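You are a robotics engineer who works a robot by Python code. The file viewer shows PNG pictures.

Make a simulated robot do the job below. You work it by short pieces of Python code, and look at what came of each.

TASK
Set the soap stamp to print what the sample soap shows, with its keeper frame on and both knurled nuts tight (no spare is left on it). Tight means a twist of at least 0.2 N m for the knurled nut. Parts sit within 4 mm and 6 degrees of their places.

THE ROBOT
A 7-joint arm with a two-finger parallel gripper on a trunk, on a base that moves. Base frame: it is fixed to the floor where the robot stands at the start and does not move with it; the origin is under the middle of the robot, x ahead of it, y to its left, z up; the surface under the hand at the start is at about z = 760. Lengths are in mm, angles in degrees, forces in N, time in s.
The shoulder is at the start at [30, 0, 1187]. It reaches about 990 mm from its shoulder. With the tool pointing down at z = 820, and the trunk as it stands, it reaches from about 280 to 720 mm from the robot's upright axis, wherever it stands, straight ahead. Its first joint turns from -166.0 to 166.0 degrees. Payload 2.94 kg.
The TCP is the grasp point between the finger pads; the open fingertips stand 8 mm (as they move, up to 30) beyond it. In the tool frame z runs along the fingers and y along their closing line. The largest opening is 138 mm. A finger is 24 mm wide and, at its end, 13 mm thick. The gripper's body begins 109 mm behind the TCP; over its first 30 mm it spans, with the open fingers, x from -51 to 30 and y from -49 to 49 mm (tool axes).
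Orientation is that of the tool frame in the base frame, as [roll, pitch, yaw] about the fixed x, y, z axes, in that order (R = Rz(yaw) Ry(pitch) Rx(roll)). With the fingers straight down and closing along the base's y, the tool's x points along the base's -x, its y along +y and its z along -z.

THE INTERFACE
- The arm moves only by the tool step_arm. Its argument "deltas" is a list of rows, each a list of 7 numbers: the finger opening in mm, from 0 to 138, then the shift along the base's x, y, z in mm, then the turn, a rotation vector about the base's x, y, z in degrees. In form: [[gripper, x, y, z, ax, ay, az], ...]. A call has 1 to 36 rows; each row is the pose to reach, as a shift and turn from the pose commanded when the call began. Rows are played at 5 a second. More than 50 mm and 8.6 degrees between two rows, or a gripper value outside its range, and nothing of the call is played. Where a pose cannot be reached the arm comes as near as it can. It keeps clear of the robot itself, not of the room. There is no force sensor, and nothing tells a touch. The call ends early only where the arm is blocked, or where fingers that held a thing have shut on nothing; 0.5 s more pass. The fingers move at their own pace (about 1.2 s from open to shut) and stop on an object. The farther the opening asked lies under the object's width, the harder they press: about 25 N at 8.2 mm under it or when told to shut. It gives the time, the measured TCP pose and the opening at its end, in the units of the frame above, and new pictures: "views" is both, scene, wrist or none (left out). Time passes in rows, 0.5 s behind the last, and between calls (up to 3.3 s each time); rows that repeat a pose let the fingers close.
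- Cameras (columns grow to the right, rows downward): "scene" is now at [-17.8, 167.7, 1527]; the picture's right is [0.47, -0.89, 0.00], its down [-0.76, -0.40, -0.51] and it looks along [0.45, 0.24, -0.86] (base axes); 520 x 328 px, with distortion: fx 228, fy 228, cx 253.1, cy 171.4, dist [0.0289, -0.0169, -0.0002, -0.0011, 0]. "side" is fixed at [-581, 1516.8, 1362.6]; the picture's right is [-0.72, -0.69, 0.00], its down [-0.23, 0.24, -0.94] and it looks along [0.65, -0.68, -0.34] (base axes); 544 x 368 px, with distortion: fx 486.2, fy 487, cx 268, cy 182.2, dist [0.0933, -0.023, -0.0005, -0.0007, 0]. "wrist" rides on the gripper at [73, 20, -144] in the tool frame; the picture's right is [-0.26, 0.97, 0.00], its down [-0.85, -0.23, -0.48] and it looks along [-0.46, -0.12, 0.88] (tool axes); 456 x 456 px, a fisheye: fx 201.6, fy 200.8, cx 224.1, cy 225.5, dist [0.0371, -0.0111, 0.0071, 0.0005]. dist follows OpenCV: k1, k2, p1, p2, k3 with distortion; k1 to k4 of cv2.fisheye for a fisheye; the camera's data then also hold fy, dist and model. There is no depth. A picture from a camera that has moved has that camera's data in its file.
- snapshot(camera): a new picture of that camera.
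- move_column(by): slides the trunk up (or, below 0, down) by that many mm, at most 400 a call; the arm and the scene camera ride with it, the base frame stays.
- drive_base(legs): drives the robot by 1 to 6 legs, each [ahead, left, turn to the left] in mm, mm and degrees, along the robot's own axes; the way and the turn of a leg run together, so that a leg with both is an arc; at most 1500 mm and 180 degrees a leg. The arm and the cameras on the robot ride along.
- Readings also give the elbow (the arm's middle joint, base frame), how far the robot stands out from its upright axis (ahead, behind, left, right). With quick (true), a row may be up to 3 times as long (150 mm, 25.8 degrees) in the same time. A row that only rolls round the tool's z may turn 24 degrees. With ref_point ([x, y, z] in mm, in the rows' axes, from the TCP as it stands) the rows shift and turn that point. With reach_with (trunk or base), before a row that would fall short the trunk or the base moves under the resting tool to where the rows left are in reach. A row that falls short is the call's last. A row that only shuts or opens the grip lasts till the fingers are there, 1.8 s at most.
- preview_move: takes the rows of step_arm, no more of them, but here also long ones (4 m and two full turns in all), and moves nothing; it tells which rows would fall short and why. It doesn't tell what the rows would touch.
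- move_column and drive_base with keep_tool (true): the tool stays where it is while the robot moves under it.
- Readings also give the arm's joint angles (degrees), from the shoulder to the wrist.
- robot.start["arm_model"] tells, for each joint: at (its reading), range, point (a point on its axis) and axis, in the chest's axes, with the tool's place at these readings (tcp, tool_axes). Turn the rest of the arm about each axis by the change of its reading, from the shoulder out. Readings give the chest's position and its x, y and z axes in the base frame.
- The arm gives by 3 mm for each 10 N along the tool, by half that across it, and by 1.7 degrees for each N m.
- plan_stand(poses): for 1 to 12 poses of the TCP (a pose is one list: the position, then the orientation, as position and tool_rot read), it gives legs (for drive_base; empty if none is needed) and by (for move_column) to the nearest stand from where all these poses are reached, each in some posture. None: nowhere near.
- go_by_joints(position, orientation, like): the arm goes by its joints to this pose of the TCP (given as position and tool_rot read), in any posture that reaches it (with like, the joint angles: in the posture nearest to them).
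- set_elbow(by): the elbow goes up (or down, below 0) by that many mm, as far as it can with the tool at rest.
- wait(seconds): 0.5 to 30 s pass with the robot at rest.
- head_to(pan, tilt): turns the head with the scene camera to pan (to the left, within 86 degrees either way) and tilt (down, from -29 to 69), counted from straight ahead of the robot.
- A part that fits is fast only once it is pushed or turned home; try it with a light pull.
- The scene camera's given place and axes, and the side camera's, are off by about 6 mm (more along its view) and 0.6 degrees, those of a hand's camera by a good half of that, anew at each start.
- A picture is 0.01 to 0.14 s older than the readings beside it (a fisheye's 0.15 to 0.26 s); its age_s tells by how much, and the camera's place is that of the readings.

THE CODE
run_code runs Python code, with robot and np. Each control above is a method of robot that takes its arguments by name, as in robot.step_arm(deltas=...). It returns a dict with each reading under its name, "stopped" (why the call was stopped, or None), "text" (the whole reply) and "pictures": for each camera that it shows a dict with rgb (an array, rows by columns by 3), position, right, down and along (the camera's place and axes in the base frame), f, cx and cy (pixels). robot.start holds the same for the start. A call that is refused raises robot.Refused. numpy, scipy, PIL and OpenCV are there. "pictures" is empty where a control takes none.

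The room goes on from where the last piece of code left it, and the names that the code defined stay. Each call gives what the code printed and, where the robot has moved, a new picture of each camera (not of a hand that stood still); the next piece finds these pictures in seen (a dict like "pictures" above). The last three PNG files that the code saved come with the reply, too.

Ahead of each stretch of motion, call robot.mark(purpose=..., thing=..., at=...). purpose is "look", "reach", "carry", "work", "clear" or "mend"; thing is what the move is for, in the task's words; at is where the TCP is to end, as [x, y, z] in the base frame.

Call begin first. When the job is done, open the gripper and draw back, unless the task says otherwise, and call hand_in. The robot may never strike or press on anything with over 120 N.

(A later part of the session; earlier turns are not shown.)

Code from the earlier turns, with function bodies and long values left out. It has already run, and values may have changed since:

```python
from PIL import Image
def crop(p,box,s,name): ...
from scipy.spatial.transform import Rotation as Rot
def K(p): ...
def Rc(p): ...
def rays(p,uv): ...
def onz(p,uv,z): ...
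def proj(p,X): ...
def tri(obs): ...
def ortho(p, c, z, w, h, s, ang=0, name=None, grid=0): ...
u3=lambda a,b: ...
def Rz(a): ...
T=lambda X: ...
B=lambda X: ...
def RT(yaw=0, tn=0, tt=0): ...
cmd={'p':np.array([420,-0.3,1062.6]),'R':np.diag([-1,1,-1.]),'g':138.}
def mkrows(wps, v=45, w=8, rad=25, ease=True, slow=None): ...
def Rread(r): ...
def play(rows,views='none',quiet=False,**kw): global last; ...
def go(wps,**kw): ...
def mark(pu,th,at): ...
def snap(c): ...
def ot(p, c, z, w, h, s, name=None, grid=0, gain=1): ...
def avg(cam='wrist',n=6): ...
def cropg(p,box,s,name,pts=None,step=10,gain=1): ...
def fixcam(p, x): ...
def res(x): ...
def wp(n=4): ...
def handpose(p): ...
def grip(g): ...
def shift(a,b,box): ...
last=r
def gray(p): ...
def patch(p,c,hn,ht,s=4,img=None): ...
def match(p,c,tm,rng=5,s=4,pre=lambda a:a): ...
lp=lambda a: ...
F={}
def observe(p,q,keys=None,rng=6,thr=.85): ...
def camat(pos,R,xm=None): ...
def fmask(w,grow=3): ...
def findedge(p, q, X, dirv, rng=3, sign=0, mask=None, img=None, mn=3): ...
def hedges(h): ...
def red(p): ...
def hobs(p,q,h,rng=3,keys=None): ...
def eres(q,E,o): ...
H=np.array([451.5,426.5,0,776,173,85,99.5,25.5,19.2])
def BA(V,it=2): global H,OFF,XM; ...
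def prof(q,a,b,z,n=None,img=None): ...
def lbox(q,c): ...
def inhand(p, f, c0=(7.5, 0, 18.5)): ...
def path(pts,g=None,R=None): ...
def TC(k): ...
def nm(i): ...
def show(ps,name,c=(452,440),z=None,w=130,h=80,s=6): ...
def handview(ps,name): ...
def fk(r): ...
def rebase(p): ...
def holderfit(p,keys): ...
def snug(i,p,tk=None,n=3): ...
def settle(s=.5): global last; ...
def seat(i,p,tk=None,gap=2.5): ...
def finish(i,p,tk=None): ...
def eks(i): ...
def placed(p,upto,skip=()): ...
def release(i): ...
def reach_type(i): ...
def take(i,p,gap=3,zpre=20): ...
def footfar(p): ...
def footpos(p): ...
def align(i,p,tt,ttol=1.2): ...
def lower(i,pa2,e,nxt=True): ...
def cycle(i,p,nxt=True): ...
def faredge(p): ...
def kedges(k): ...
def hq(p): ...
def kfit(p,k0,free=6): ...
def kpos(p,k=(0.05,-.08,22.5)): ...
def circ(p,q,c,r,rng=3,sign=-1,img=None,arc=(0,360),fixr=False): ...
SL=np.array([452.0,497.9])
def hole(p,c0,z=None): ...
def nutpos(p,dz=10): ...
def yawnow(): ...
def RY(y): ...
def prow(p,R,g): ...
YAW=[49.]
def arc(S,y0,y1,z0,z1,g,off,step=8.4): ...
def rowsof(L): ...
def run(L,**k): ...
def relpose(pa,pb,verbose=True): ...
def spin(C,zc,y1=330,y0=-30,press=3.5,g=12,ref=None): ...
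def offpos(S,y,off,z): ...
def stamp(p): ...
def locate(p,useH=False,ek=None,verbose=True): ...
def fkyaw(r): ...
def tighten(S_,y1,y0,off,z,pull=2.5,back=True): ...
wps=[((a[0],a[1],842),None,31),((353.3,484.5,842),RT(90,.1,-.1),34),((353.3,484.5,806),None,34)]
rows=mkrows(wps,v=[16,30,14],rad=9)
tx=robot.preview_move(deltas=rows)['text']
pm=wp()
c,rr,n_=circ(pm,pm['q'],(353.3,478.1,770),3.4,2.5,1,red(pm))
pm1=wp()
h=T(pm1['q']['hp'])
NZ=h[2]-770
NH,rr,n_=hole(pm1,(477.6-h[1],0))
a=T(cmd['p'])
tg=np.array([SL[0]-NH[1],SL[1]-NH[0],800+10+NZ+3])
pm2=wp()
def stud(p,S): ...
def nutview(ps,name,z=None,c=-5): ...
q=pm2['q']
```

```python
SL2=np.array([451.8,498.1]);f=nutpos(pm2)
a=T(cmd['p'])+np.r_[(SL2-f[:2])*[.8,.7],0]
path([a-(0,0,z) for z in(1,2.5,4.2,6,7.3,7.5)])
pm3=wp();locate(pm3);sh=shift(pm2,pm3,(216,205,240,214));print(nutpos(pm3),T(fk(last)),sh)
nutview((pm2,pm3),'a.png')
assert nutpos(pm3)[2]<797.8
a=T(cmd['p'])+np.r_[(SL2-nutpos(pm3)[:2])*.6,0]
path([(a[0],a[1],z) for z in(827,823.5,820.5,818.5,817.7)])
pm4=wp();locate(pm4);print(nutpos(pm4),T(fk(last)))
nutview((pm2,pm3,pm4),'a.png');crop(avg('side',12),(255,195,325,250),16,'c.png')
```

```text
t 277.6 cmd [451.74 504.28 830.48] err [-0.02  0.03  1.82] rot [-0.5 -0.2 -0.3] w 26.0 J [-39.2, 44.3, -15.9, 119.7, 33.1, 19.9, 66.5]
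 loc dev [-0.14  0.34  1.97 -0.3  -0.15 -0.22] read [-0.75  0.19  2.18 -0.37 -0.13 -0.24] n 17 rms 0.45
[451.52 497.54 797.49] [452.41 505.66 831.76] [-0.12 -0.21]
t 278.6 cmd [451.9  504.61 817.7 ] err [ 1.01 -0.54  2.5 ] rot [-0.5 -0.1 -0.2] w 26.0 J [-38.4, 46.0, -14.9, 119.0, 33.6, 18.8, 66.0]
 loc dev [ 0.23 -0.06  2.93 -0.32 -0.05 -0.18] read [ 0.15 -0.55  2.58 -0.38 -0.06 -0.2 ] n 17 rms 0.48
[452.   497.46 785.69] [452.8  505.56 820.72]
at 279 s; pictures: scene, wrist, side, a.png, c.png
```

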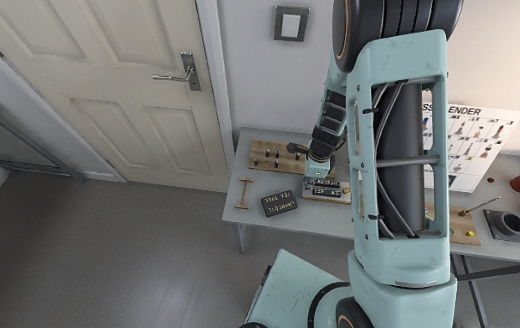

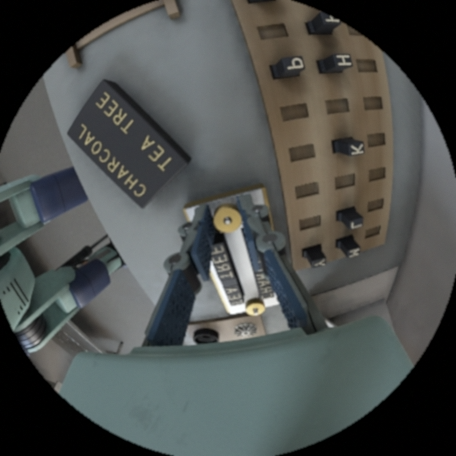

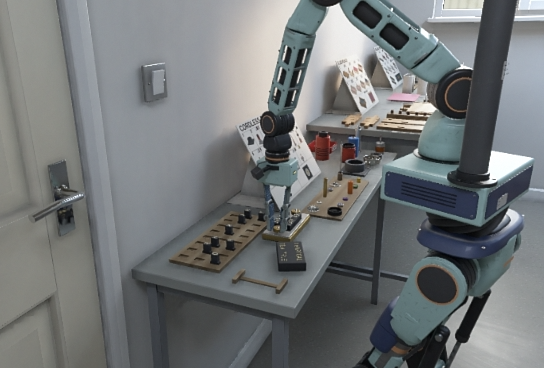

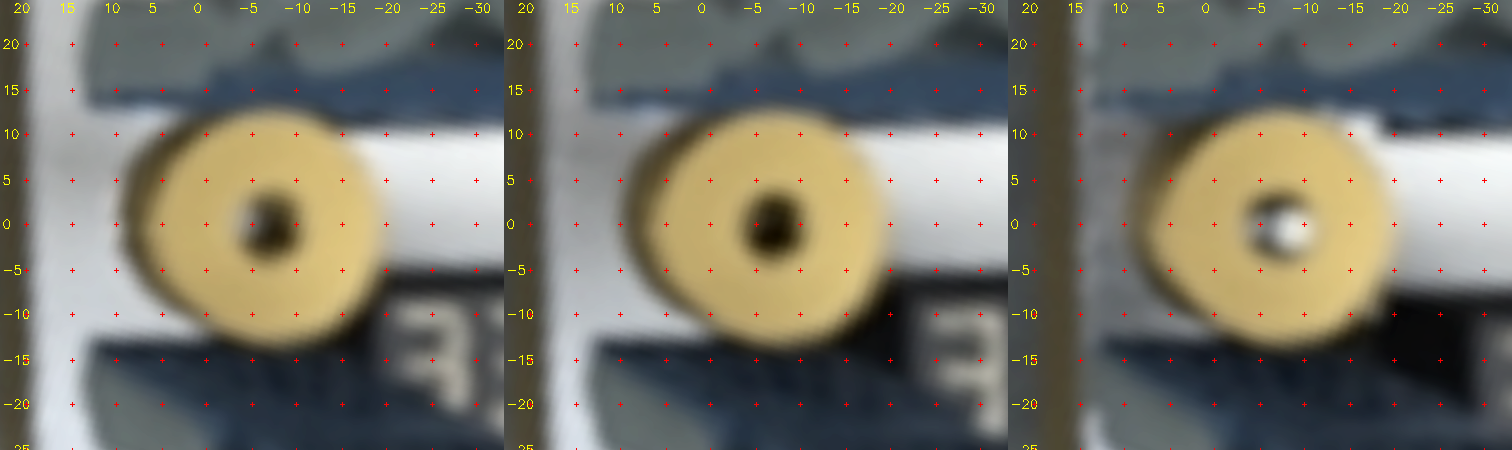

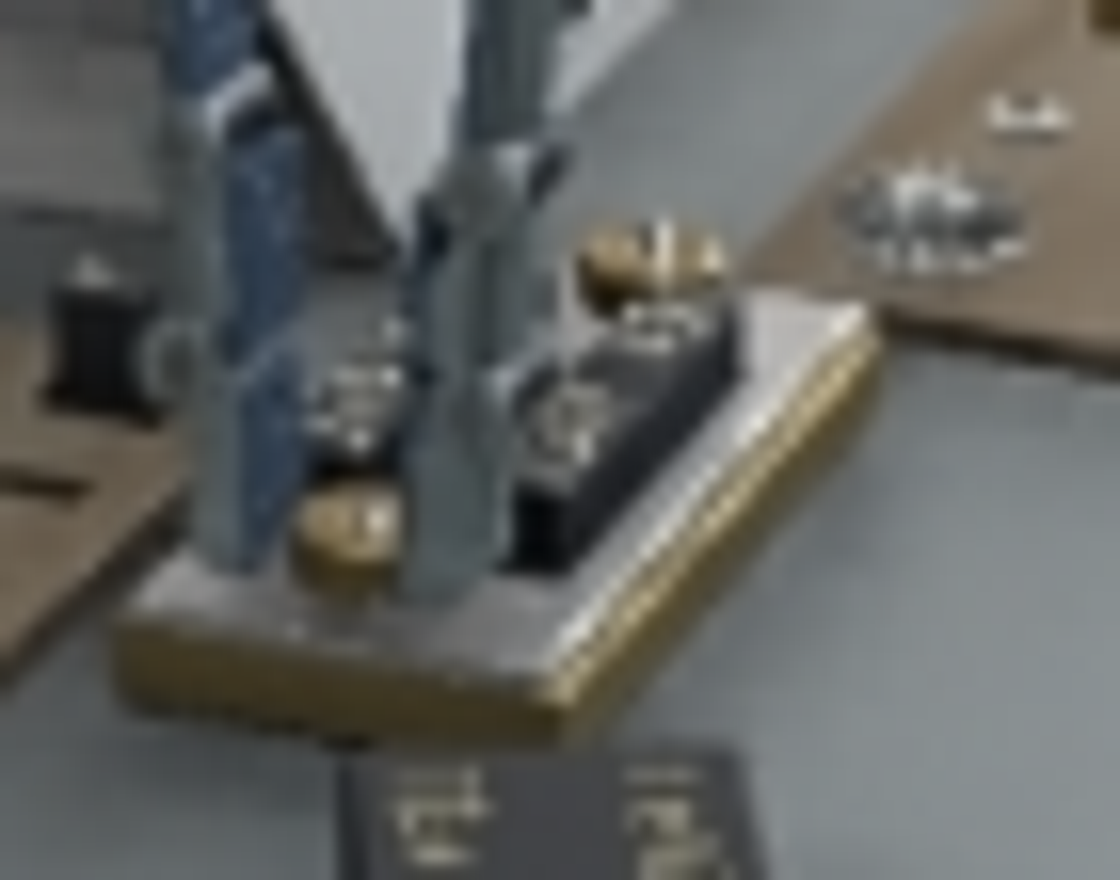

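```python
mark('work','knurled nut',offpos(SL2,57,-7,818))
S_=np.array([451.7,497.9])
run(arc(S_,90,57,817.5,817.5,17,-7)+[(offpos(S_,57,-7,z),57,17) for z in(820,822.6,822.8)])
p=wp();locate(p);print(nutpos(p),T(fk(last)))
nutview((pm4,p),'a.png')
C=np.array([451.7,498.4]);a=T(cmd['p'])
L=[((a[0],a[1],821),57,29),((a[0],a[1],826),63,29),((C[0]+1,C[1]+1,834),71,29),((C[0],C[1],835),79,20)]+arc(C,79,336,835,835,10.5,0,23.5)+[((C[0],C[1],834),343,10.5),((C[0],C[1],832),345,10.5)]
print(robot.preview_move(deltas=rowsof(L+arc(C,345,-15,823,822,10.5,0,23)))['text'])
```

```text
t 280.1 cmd [455.51 503.77 822.8 ] err [ 1.28 -1.02 -3.  ] rot [-0.03  0.14  0.  ] w 26.0 J [-43.7, 47.5, -21.6, 118.4, 45.2, 22.2, 88.6]
 loc dev [ 0.25 -0.42 -2.38 -0.06  0.01  0.18] read [ 1.09 -0.79 -2.88 -0.05  0.04  0.12] n 17 rms 0.47
[451.9  497.6  785.44] [456.69 503.9  820.38]
every row is in reach
at 280 s; pictures: scene, wrist, side, a.png
```

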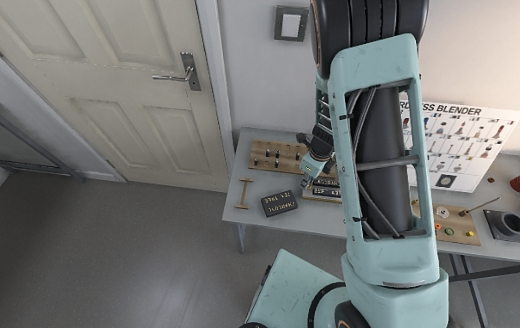

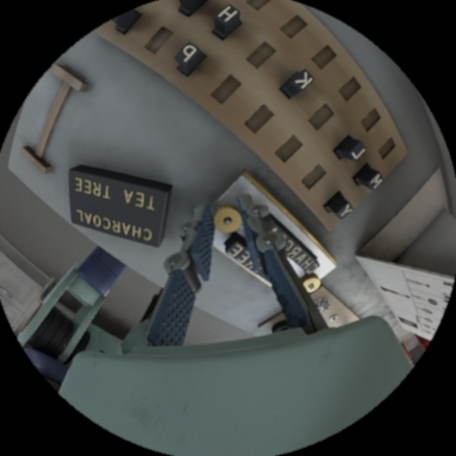

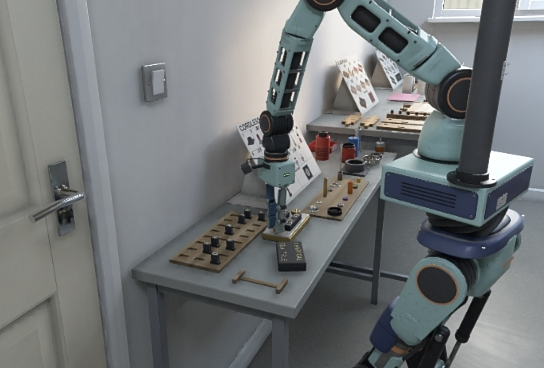

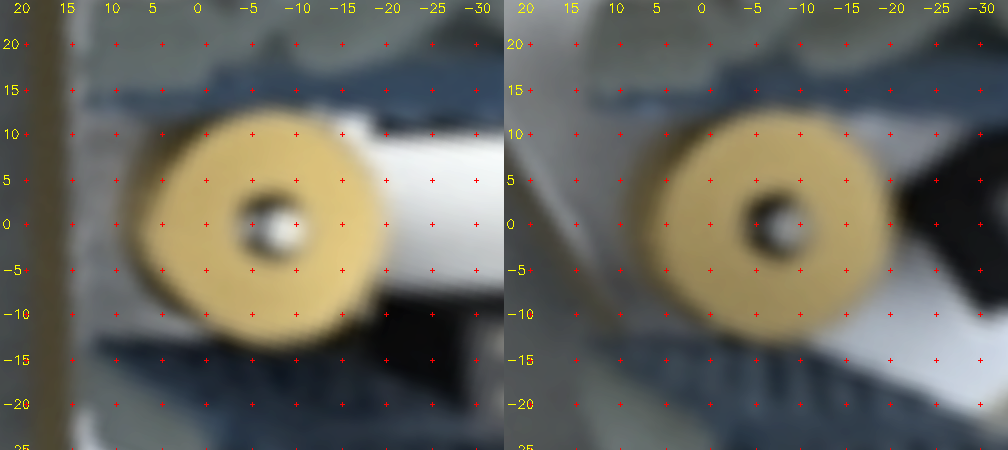

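```python
mark('work','knurled nut',(C[0],C[1],822))
run(L);pv0=wp();locate(pv0)
e=C-T(pv0['q']['hp'])[:2];print(e);assert np.abs(e).max()<2.5
C1=C+e*.5;g=10.5
run([((C1[0],C1[1],z),345,g) for z in(827,823.2,822.1)]);pv1=wp();locate(pv1);print(T(fk(last)))
run([((C1[0],C1[1],822.1),336,g)]+arc(C,336,-5,822.1,821.1,g,0,20)+[((C[0],C[1],821.1),-13,g),((C[0],C[1],821.1),-15,g)])
pv2=wp();locate(pv2);print(T(pv2['q']['hp']),T(fk(last)));relpose(pv2,pv1)
Image.fromarray(np.hstack([ot(p['q'],(452,490),796,70,70,7,None,10,1.3) for p in(pv0,pv1,pv2)])).save('a.png');crop(avg('side',12),(255,195,325,250),16,'c.png')
```

```text
t 284.0 cmd [451.7 498.4 832. ] err [ 0.92 -1.46  0.6 ] rot [ 0.03  0.1  -0.1 ] w 10.4 J [5.4, 49.8, 34.7, 119.4, -59.5, 30.4, -110.4]
 loc dev [-0.06  0.66 -0.18  0.02  0.15 -0.16] read [ 1.43 -0.52  0.98  0.01  0.11 -0.13] n 14 rms 0.67
[ 0.06 -0.66]
t 284.6 cmd [451.73 498.07 822.1 ] err [1.24 0.98 3.  ] rot [-0.07  0.12 -0.4 ] w 9.8 J [4.4, 50.7, 33.5, 119.0, -60.5, 29.6, -109.2]
 loc dev [ 0.21  1.47  2.15 -0.03  0.11 -0.29] read [ 1.98  0.74  3.1  -0.05  0.05 -0.26] n 14 rms 0.65
[452.91 497.51 824.76]
t 289.1 cmd [451.7 498.4 821.1] err [3.5  0.03 2.1 ] rot [-0.34 -0.11 -0.2 ] w 10.5 J [-55.5, 52.1, -36.3, 118.9, 63.5, 31.0, 146.7]
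 loc dev [ 2.01  0.06  2.71 -0.26 -0.15  1.11] read [ 4.02  0.06  2.62 -0.3  -0.16 -0.14] n 14 rms 0.65
[453.71 498.46 823.81] [455.13 496.95 823.65]
 rel [-1.66  1.15  1.15  0.13  0.5  -1.41] holder [ 0.19  0.06 -0.05] 191 61 med 0.66 hand [452.05 499.61 824.96]
at 289 s; pictures: scene, wrist, side, a.png, c.png
```

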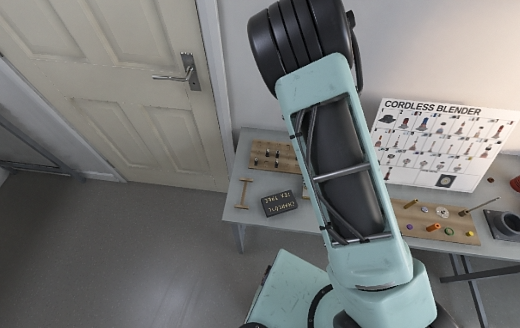

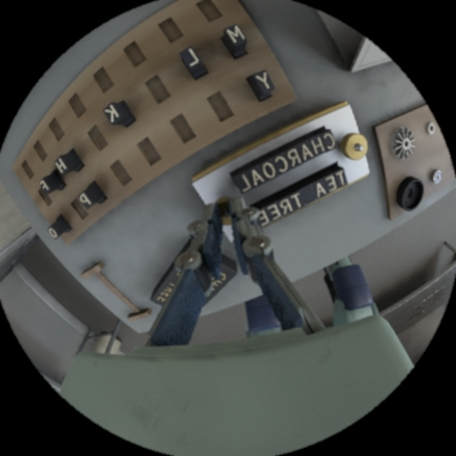

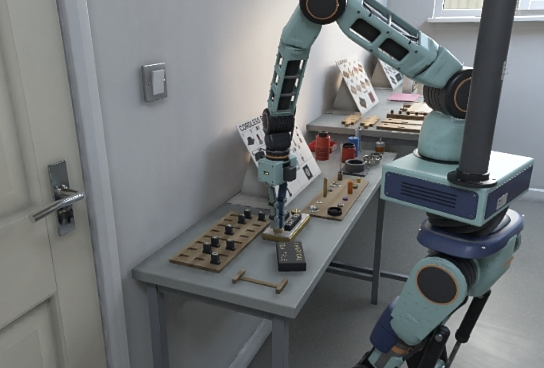

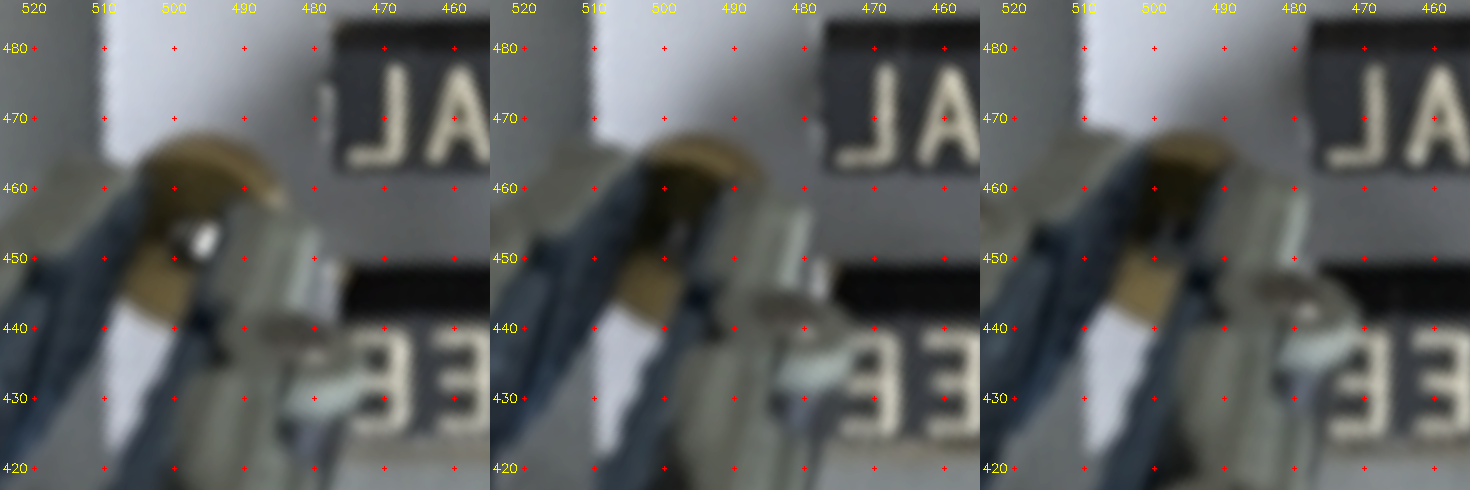

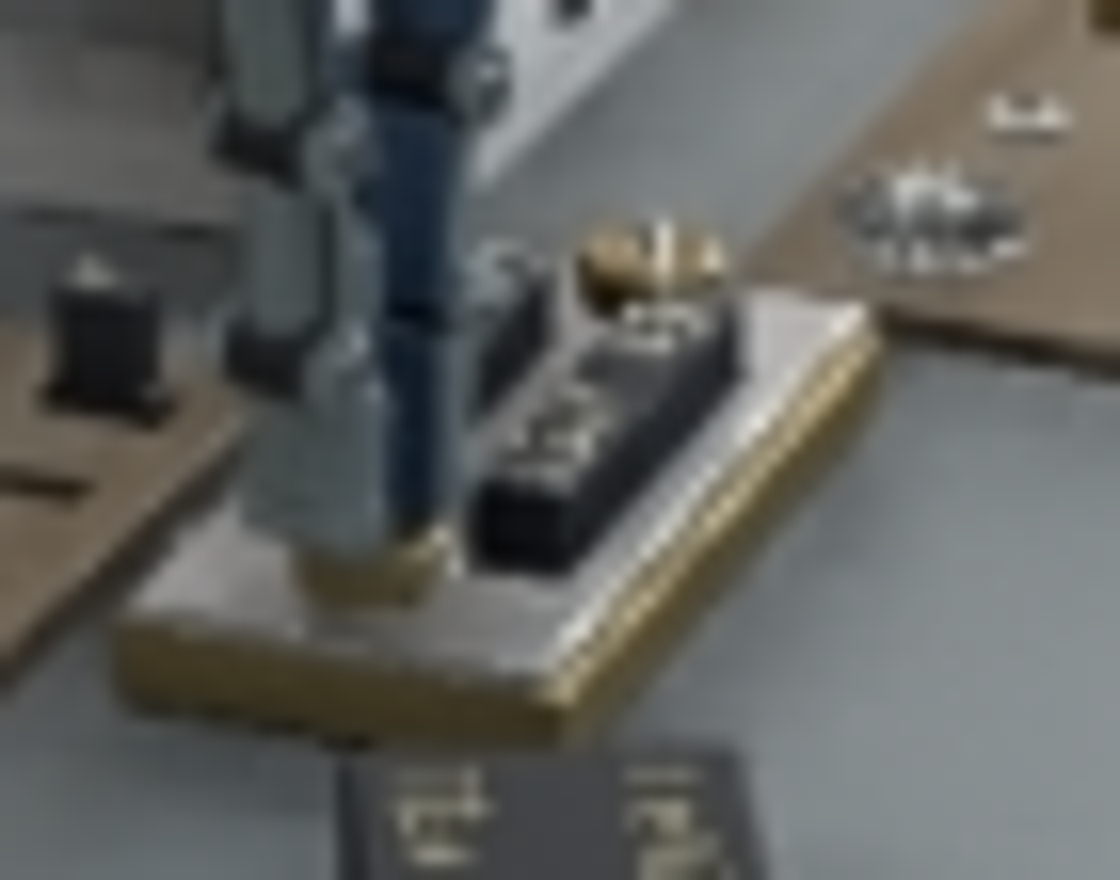

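```python
pb=pv2;C=np.array([451.2,498.3])
for it in range(4):
    zc=T(pb['q']['hp'])[2];pa,pb=spin(C,zc,345,-15,3.2,10.5,ref=pv2)
    dz=T(pb['q']['hp'])[2]-zc;print('dz',dz)
    if dz>-.7:break
Image.fromarray(np.hstack([ot(p['q'],(452,490),792,70,70,7,None,10,1.3) for p in(pv2,pa,pb)])).save('a.png');crop(avg('side',12),(255,195,325,250),16,'c.png')
```

```text
start [454.89 497.7  823.95]
 rel [-0.69  1.33 -0.    0.09  0.24 -0.89] holder [ 0.04 -0.03 -0.04] 191 61 med 0.49 hand [453.03 499.79 823.81]
t 298.0 cmd [451.2  498.3  819.61] err [ 1.79 -0.65  4.59] rot [-0.15 -0.17  0.1 ] w 9.6 J [-55.1, 52.0, -35.8, 119.1, 63.6, 30.6, 146.1]
end [453.73 496.98 822.45]
 rel [-1.31 -0.22 -1.05  0.25 -0.23 -0.66] holder [ 0.21  0.19 -0.08] 191 61 med 0.68 hand [452.4  498.24 822.76]
dz -1.0463526066243958
start [452.3  497.88 822.26]
 rel [-1.69  0.99 -1.1   0.24  0.29 -0.83] holder [ 0.1   0.04 -0.05] 191 61 med 0.61 hand [452.03 499.45 822.71]
t 306.5 cmd [451.2  498.3  818.56] err [ 2.41 -0.13  2.94] rot [-0.19  0.05  0.3 ] w 9.5 J [-55.0, 52.2, -35.7, 118.8, 63.4, 30.7, 146.2]
end [454.49 497.31 821.72]
 rel [-0.79  0.48 -2.04 -0.11  0.11  1.07] holder [-0.08 -0.24  0.02] 191 61 med 0.57 hand [452.93 498.94 821.77]
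dz -0.9950964596657741
start [453.67 498.11 821.99]
 rel [-1.58  0.81 -2.07  0.33  0.25 -1.11] holder [ 0.07  0.14 -0.04] 191 61 med 0.71 hand [452.13 499.27 821.74]
t 315.1 cmd [451.2  498.3  817.57] err [ 1.93 -0.27  3.83] rot [-0.17 -0.26  0.6 ] w 9.8 J [-54.8, 52.1, -35.3, 119.1, 63.9, 30.1, 145.3]
end [453.68 497.45 820.67]
 rel [-1.02  0.63 -3.03 -0.03  0.08  1.3 ] holder [-0.07 -0.29  0.01] 191 61 med 0.65 hand [452.69 499.1  820.78]
dz -0.9887388893936304
start [451.64 498.67 820.54]
 rel [-3.12  1.06 -2.9   0.17  0.03 -0.95] holder [ 0.3  -0.08 -0.08] 191 61 med 0.74 hand [450.59 499.52 820.91]
t 323.8 cmd [451.2  498.3  816.58] err [ 1.79 -0.65  4.92] rot [-0.15 -0.17 -0.2 ] w 9.8 J [-55.3, 52.5, -36.2, 119.0, 64.4, 31.0, 145.8]
end [453.14 497.35 820.14]
 rel [-1.17  0.33 -3.07 -0.02  0.1   0.5 ] holder [-0.01 -0.13 -0.01] 191 61 med 0.61 hand [452.54 498.79 820.74]
dz -0.04140906359282326
at 324 s; pictures: scene, wrist, side, a.png, c.png
```

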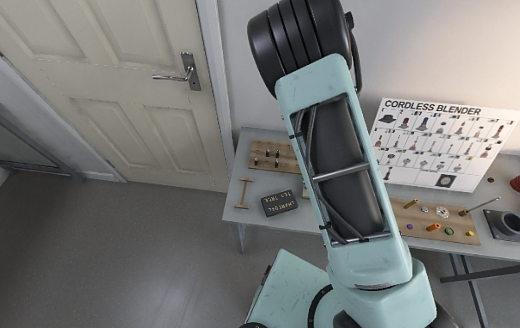

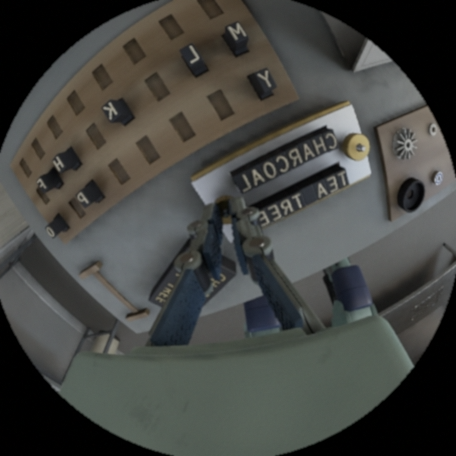

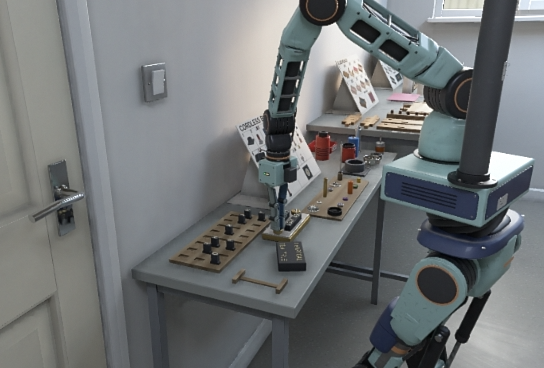

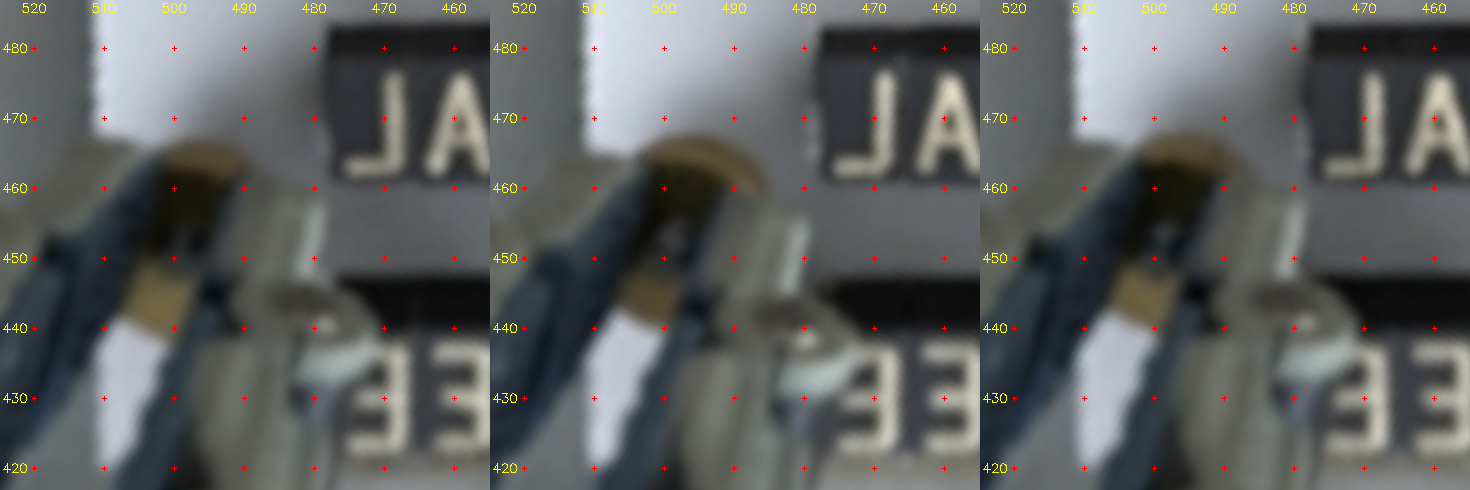

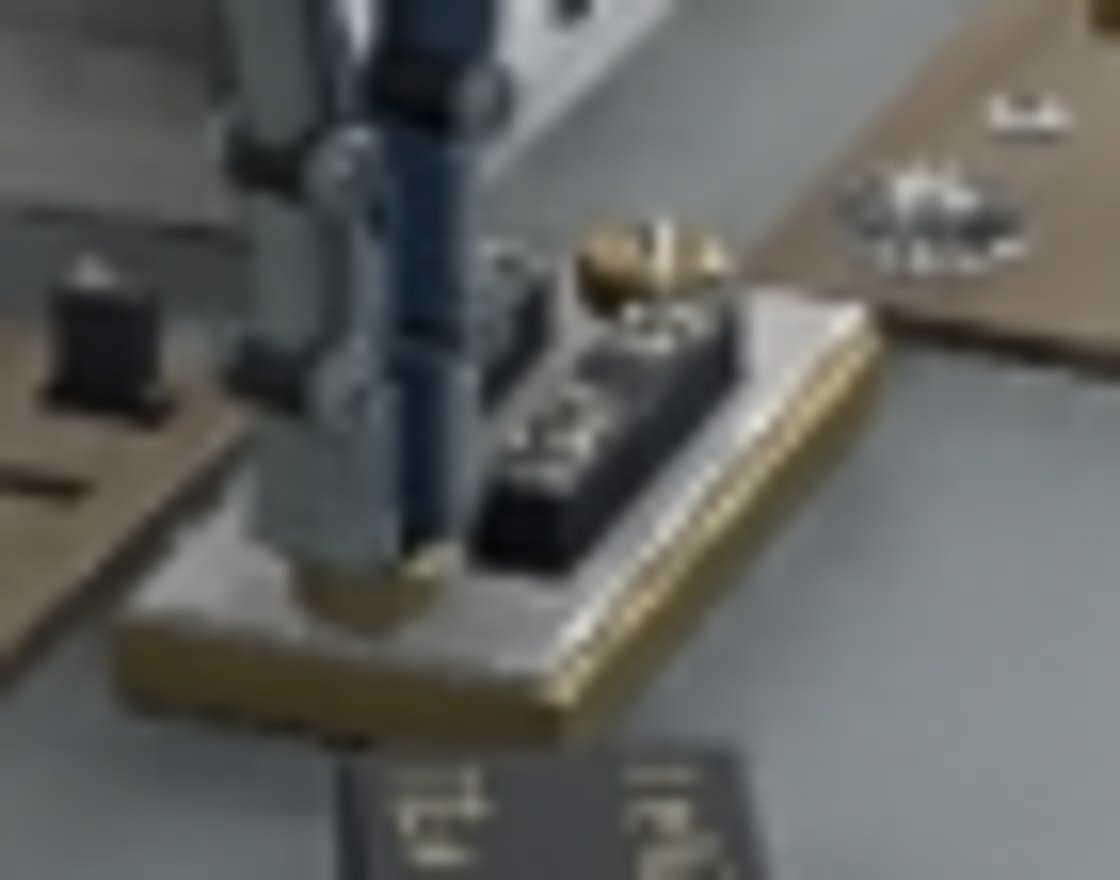

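```python
S_=np.array([451.7,497.7]);mark('work','knurled nut',offpos(S_,62,-6,815))
run([((C[0],C[1],824),-15,10.5),((C[0],C[1],834),-9,10.5)]+arc(C,-9,96,834,834,10.5,0,23)+[(offpos(S_,117,-2,834),104,22),(offpos(S_,117,-6,833),112,31),(offpos(S_,117,-6,826),117,31),(offpos(S_,117,-6,818),117,31),(offpos(S_,117,-6,813.5),117,31),(offpos(S_,117,-6,812.5),117,31)])
p0=wp();locate(p0)
def tighten(S_,y1,y0,off,z,pull=2.5,back=True):
    if back: run(arc(S_,YAW[0],y1,z,z,31,off)+[(offpos(S_,y1,off,z),y1,31)],quiet=True)
    grip(0)
    run([(offpos(S_,y1,off,z+pull),y1,0)]*2,quiet=True);pa=wp();locate(pa)
    run(arc(S_,y1,y0+1,z+pull,z+pull,0,off,6)+[(offpos(S_,y0,off,z+pull),y0,0)])
    pb=wp();locate(pb);print('hand z',T(pa['q']['hp'])[2],T(pb['q']['hp'])[2]);return pa,pb
pa,pb=tighten(S_,117,61,-6,812.5,3)
nutview((p0,pa,pb),'a.png',22.3);show([pa,pb],'b.png',c=(460,440),z=781,w=200,h=130,s=4)
```

```text
t 326.6 cmd [448.98 503.05 812.5 ] err [1.25 0.11 1.5 ] rot [-0.22 -0.23  0.1 ] w 30.9 J [-33.2, 46.0, -9.2, 119.4, 23.8, 16.1, 46.8]
 loc dev [ 0.71  1.2   1.94 -0.26 -0.16  0.15] read [-0.13  0.04  1.15 -0.24 -0.15  0.12] n 15 rms 0.73
t 327.9 cmd [448.98 503.05 812.5 ] err [1.06 0.18 1.6 ] rot [-0.22 -0.   -0.  ] w 26.0 J [-33.2, 46.0, -9.2, 119.4, 23.8, 16.1, 46.8]
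 loc dev [ 0.44  0.44 -1.82 -0.24  0.01  0.1 ] read [ 0.53 -0.25 -1.8  -0.16  0.08  0.07] n 15 rms 0.66
t 330.9 cmd [454.61 502.95 815.5 ] err [ 1.   -0.51 -0.5 ] rot [-0.01 -0.22  0.1 ] w 25.2 J [-42.4, 47.8, -20.2, 118.5, 45.2, 21.1, 84.4]
 loc dev [ 0.41  0.57 -0.26  0.09 -0.2   1.28] read [ 1.32  0.38 -0.3   0.11 -0.18  0.13] n 17 rms 0.48
hand z 813.6830008833133 815.2366238162581
at 331 s; pictures: scene, wrist, side, a.png, b.png
```

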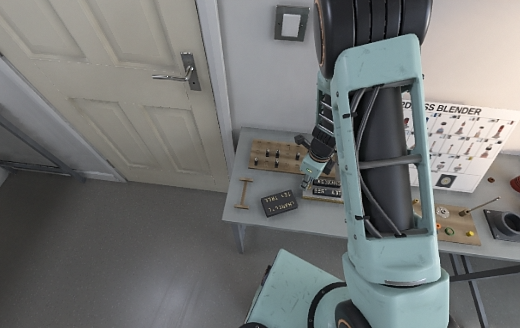

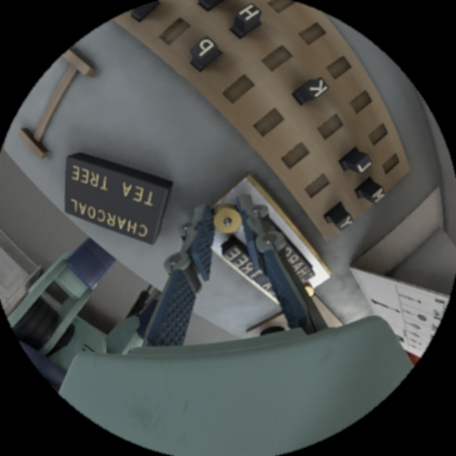

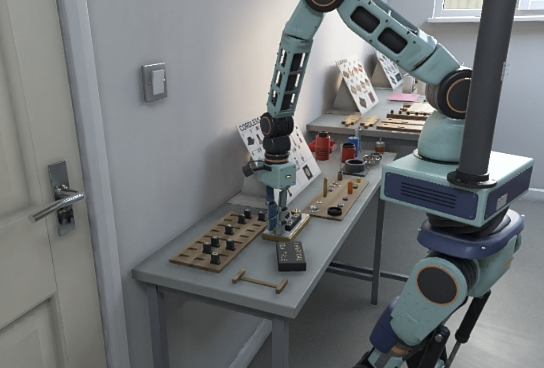

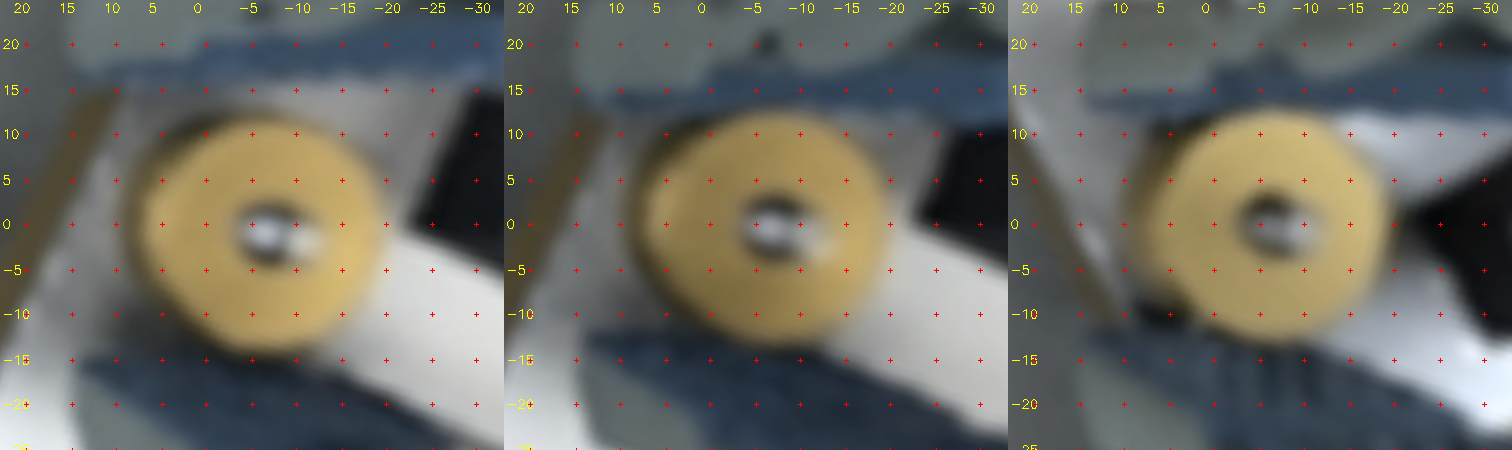

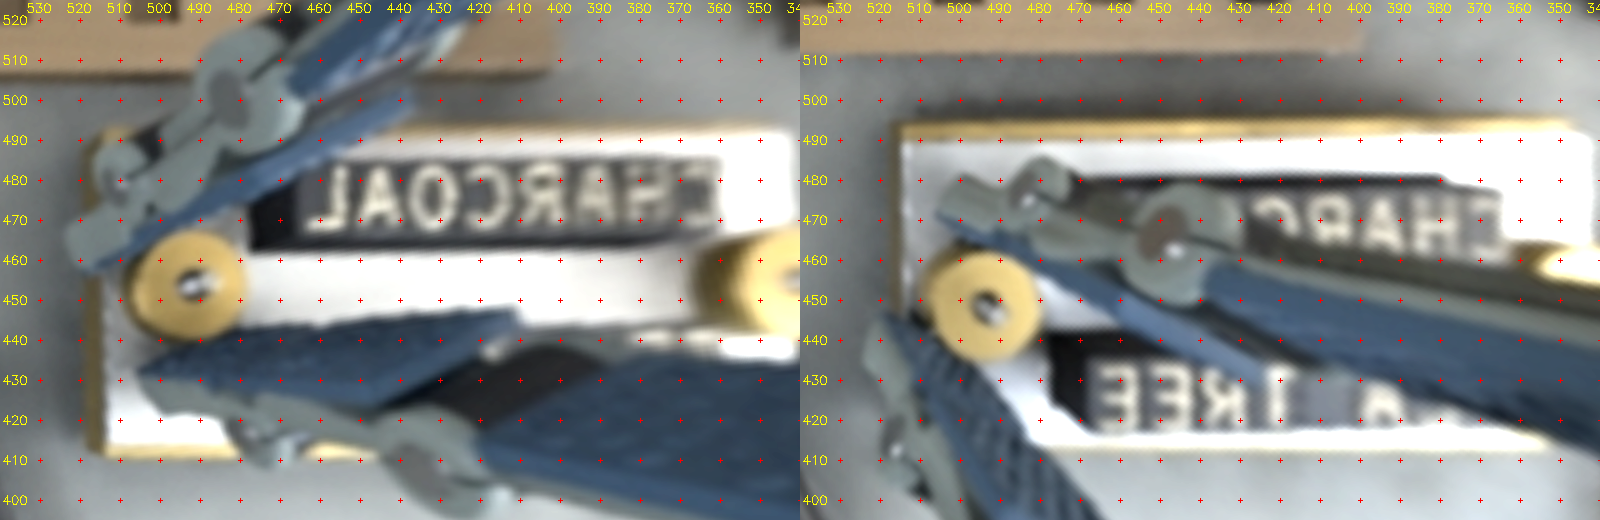

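```python
settle();q0=wp();locate(q0);a=T(cmd['p']);y0=YAW[0];qs=[]
for dy in(.7,1.4,2.1,3.0):
    y=YAW[0];run([(a,y+(y0-dy-y)*u,0) for u in(.4,.75,1,1,1)],quiet=True);p=wp();x=relpose(q0,p,False);qs.append(p)
    print(dy,'hand turned %.2f'%x[5],x[:5],'stamp',x[6:],'read lag %.2f'%T(Rot.from_matrix(Rread(last)@cmd['R'].T).as_rotvec(degrees=True))[2],'joints %.2f'%Rot.from_matrix(fkyaw(last)@cmd['R'].T).as_rotvec(degrees=True)[2])
```

```text
loc dev [ 0.55  0.57 -0.25  0.09 -0.2   0.12] read [ 1.31  0.37 -0.29  0.1  -0.18  0.12] n 16 rms 0.42
0.7 hand turned -0.55 [ 0.1   0.02 -0.   -0.01 -0.  ] stamp [0.23 0.14 0.22] read lag 0.30 joints 0.21
1.4 hand turned -1.50 [ 0.25 -0.12 -0.18 -0.01  0.22] stamp [0.1  0.24 0.08] read lag -0.10 joints -0.09
2.1 hand turned -1.95 [ 0.14 -0.27 -0.11  0.09  0.03] stamp [0.19 0.61 0.38] read lag 0.20 joints 0.21
3.0 hand turned -2.89 [ 0.08 -0.38 -0.1   0.11 -0.05] stamp [-0.06  0.34  0.15] read lag 0.10 joints 0.13
at 336 s; pictures: scene, wrist, side
```

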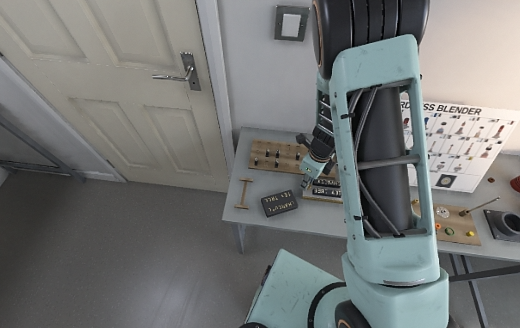

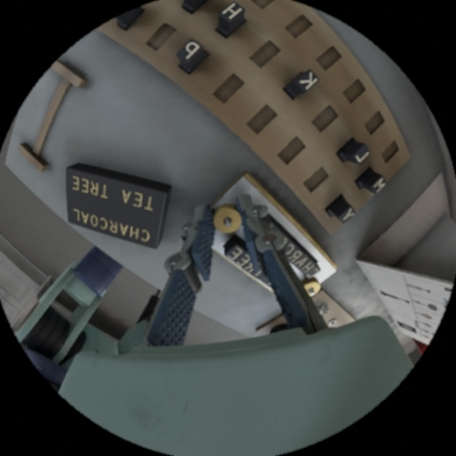

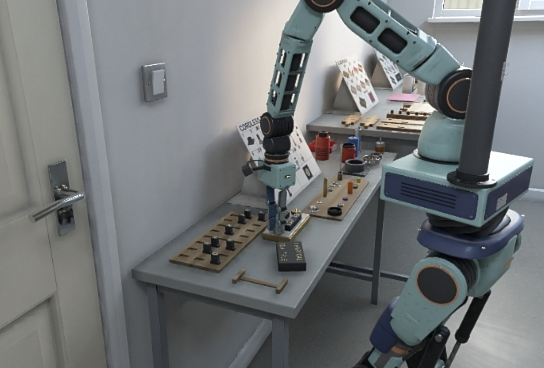

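```python
import inspect
pw=avg('wrist',4);ps=avg('scene',6);pd=avg('side',6)
crop(pw,(0,0,456,456),2,'w.png');crop(ps,(0,0,520,328),2.4,'s.png');crop(pd,(0,0,544,368),2.4,'d.png')
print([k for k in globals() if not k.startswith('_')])
print(S_, pull if 'pull' in globals() else None)
```

```text
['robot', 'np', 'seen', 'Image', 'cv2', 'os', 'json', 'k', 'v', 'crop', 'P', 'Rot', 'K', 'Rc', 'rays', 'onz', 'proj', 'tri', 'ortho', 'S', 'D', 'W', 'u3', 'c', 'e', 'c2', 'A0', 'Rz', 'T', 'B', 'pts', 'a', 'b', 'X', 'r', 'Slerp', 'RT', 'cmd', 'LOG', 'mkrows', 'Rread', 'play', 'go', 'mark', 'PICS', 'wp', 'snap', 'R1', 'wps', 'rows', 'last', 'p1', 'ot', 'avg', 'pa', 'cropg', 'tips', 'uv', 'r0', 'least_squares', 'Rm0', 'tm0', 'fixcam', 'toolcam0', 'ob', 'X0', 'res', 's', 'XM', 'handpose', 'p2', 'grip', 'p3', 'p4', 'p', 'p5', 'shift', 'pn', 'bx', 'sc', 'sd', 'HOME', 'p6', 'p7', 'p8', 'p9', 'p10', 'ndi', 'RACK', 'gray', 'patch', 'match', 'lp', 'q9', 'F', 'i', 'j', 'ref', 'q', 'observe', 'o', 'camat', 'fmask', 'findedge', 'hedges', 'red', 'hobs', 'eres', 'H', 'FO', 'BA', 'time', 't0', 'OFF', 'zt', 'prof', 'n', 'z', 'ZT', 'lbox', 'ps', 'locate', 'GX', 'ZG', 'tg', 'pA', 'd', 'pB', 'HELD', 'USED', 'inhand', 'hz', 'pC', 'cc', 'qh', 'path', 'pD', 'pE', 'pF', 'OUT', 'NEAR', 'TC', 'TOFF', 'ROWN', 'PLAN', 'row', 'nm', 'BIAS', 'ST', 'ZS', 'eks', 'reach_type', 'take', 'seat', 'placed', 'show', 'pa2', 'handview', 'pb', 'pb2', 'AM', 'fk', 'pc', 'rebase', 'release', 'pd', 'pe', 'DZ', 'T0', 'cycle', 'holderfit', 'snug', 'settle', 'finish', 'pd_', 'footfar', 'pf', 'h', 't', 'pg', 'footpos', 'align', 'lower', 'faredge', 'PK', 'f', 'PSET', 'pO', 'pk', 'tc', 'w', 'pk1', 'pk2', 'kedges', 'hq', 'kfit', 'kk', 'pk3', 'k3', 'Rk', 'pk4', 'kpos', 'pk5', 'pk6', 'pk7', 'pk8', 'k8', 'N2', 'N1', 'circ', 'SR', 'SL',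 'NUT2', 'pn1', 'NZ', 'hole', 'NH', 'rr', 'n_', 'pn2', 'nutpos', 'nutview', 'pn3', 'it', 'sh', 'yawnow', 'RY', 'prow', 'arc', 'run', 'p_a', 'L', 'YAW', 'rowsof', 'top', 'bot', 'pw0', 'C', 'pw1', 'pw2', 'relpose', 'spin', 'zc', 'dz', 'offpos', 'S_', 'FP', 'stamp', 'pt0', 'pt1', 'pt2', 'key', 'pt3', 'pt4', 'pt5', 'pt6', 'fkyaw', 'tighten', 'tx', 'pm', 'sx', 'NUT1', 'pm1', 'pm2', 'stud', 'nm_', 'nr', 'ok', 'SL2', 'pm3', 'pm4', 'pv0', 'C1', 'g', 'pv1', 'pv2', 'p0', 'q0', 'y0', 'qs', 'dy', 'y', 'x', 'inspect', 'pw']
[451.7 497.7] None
at 336 s; pictures: w.png, s.png, d.png
```

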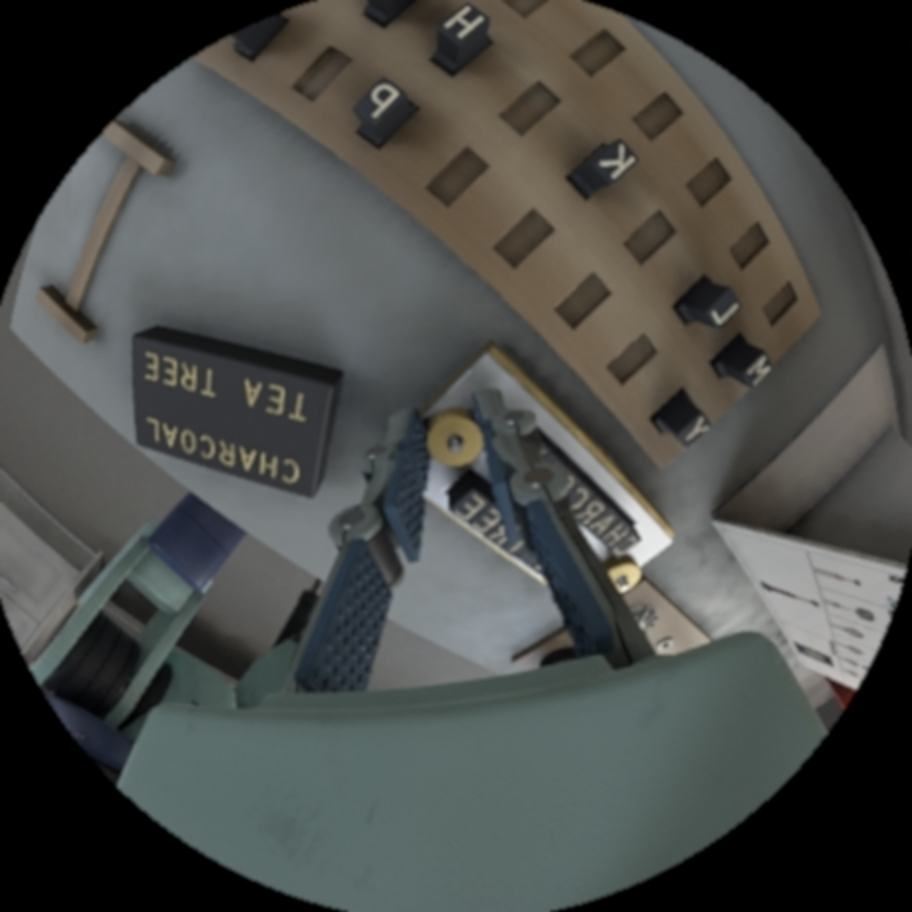

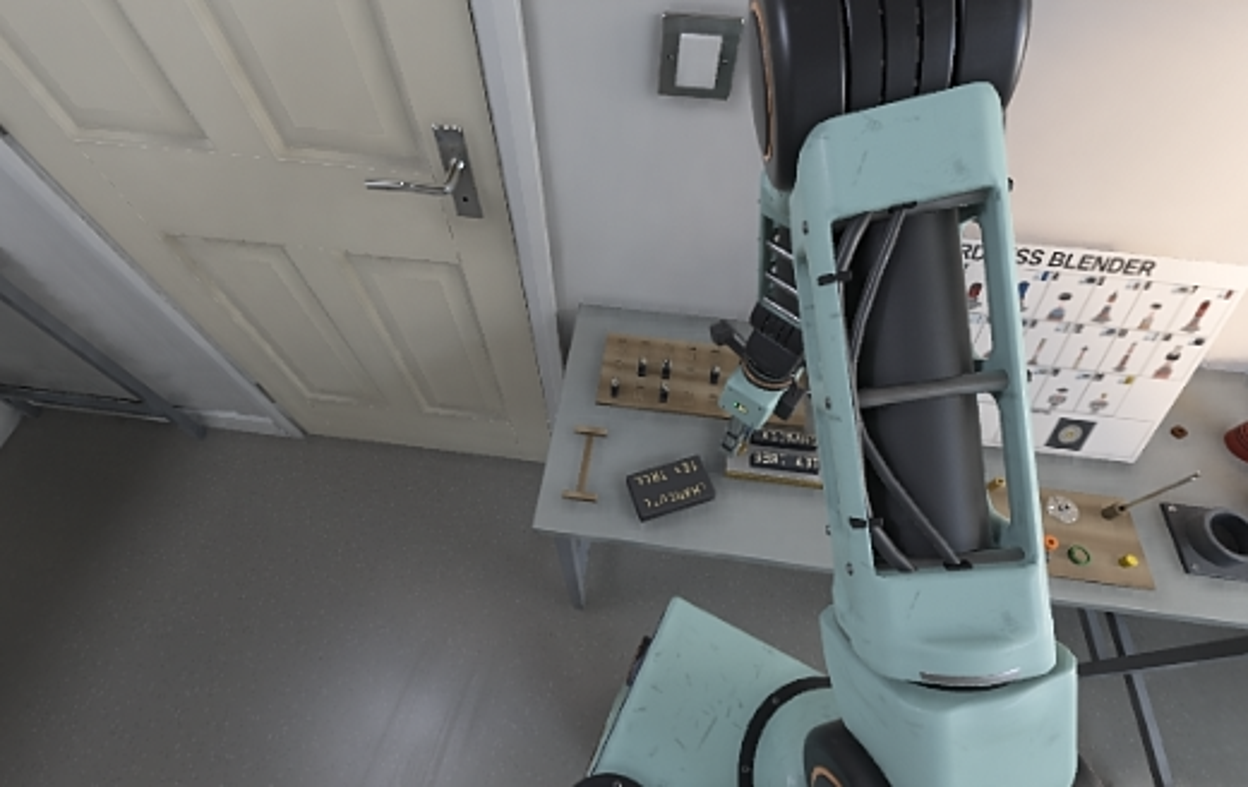

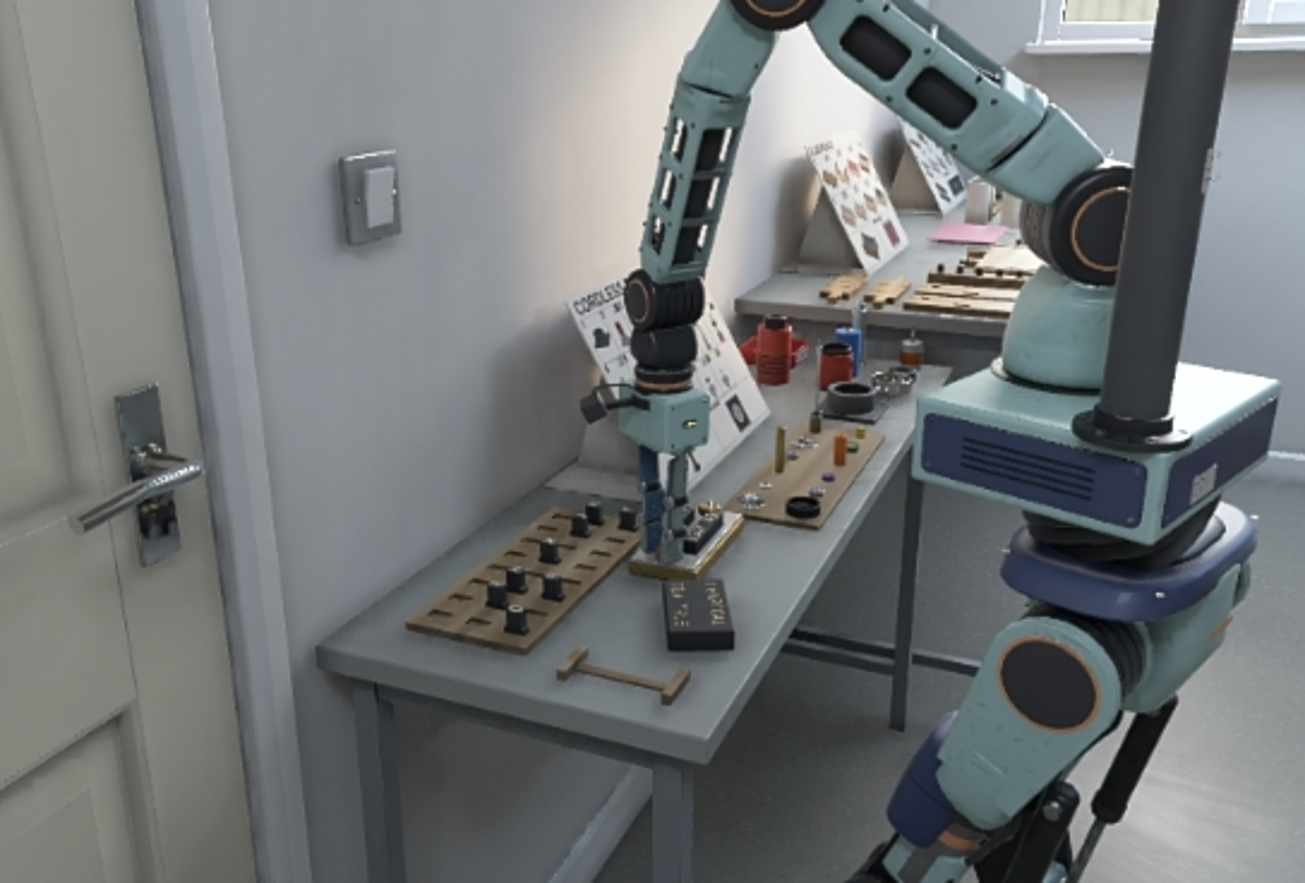

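```python
mark('work','knurled nut',offpos(S_,61,-6,815))
pa,pb=tighten(S_,117,61,-6,812.5,2.5,back=True)
stamp(pa);stamp(pb)
print(pa['read']['position'],pa['read']['tool_rot'],pb['read']['position'],pb['read']['tool_rot'])
im=np.hstack([pa['rgb'][180:270,185:275],pb['rgb'][180:270,185:275]]);crop(im,(0,0,180,90),6,'w.png')
```

```text
t 338.5 cmd [448.98 503.05 812.5 ] err [ 1.06  0.18 -0.1 ] rot [ 0.   -0.22 -0.  ] w 26.2 J [-32.7, 46.1, -8.9, 119.4, 24.0, 16.0, 46.4]
 loc dev [ 0.35  0.23 -2.21  0.05 -0.1   0.08] read [ 0.04 -0.13 -2.41  0.1  -0.09  0.08] n 15 rms 0.62
t 341.5 cmd [454.61 502.95 815.  ] err [ 0.74  1.08 -0.5 ] rot [-0.23 -0.21 -0.2 ] w 25.1 J [-42.9, 48.0, -20.5, 118.3, 45.3, 21.1, 84.9]
 loc dev [ 0.6   0.93 -0.38 -0.1  -0.15  0.87] read [ 1.22  0.91 -0.31 -0.2  -0.22 -0.19] n 16 rms 0.57
hand z 812.7866927960802 814.6198942173178
  stamp shift [0.32 0.43 0.59] 4
  stamp shift [1.22 0.25 0.44] 1
[247.5, 628.0, 812.4] [179.7, 0.0, 137.3] [252.2, 630.7, 814.5] [179.6, 0.0, 81.1]
at 341 s; pictures: scene, wrist, side, w.png
```

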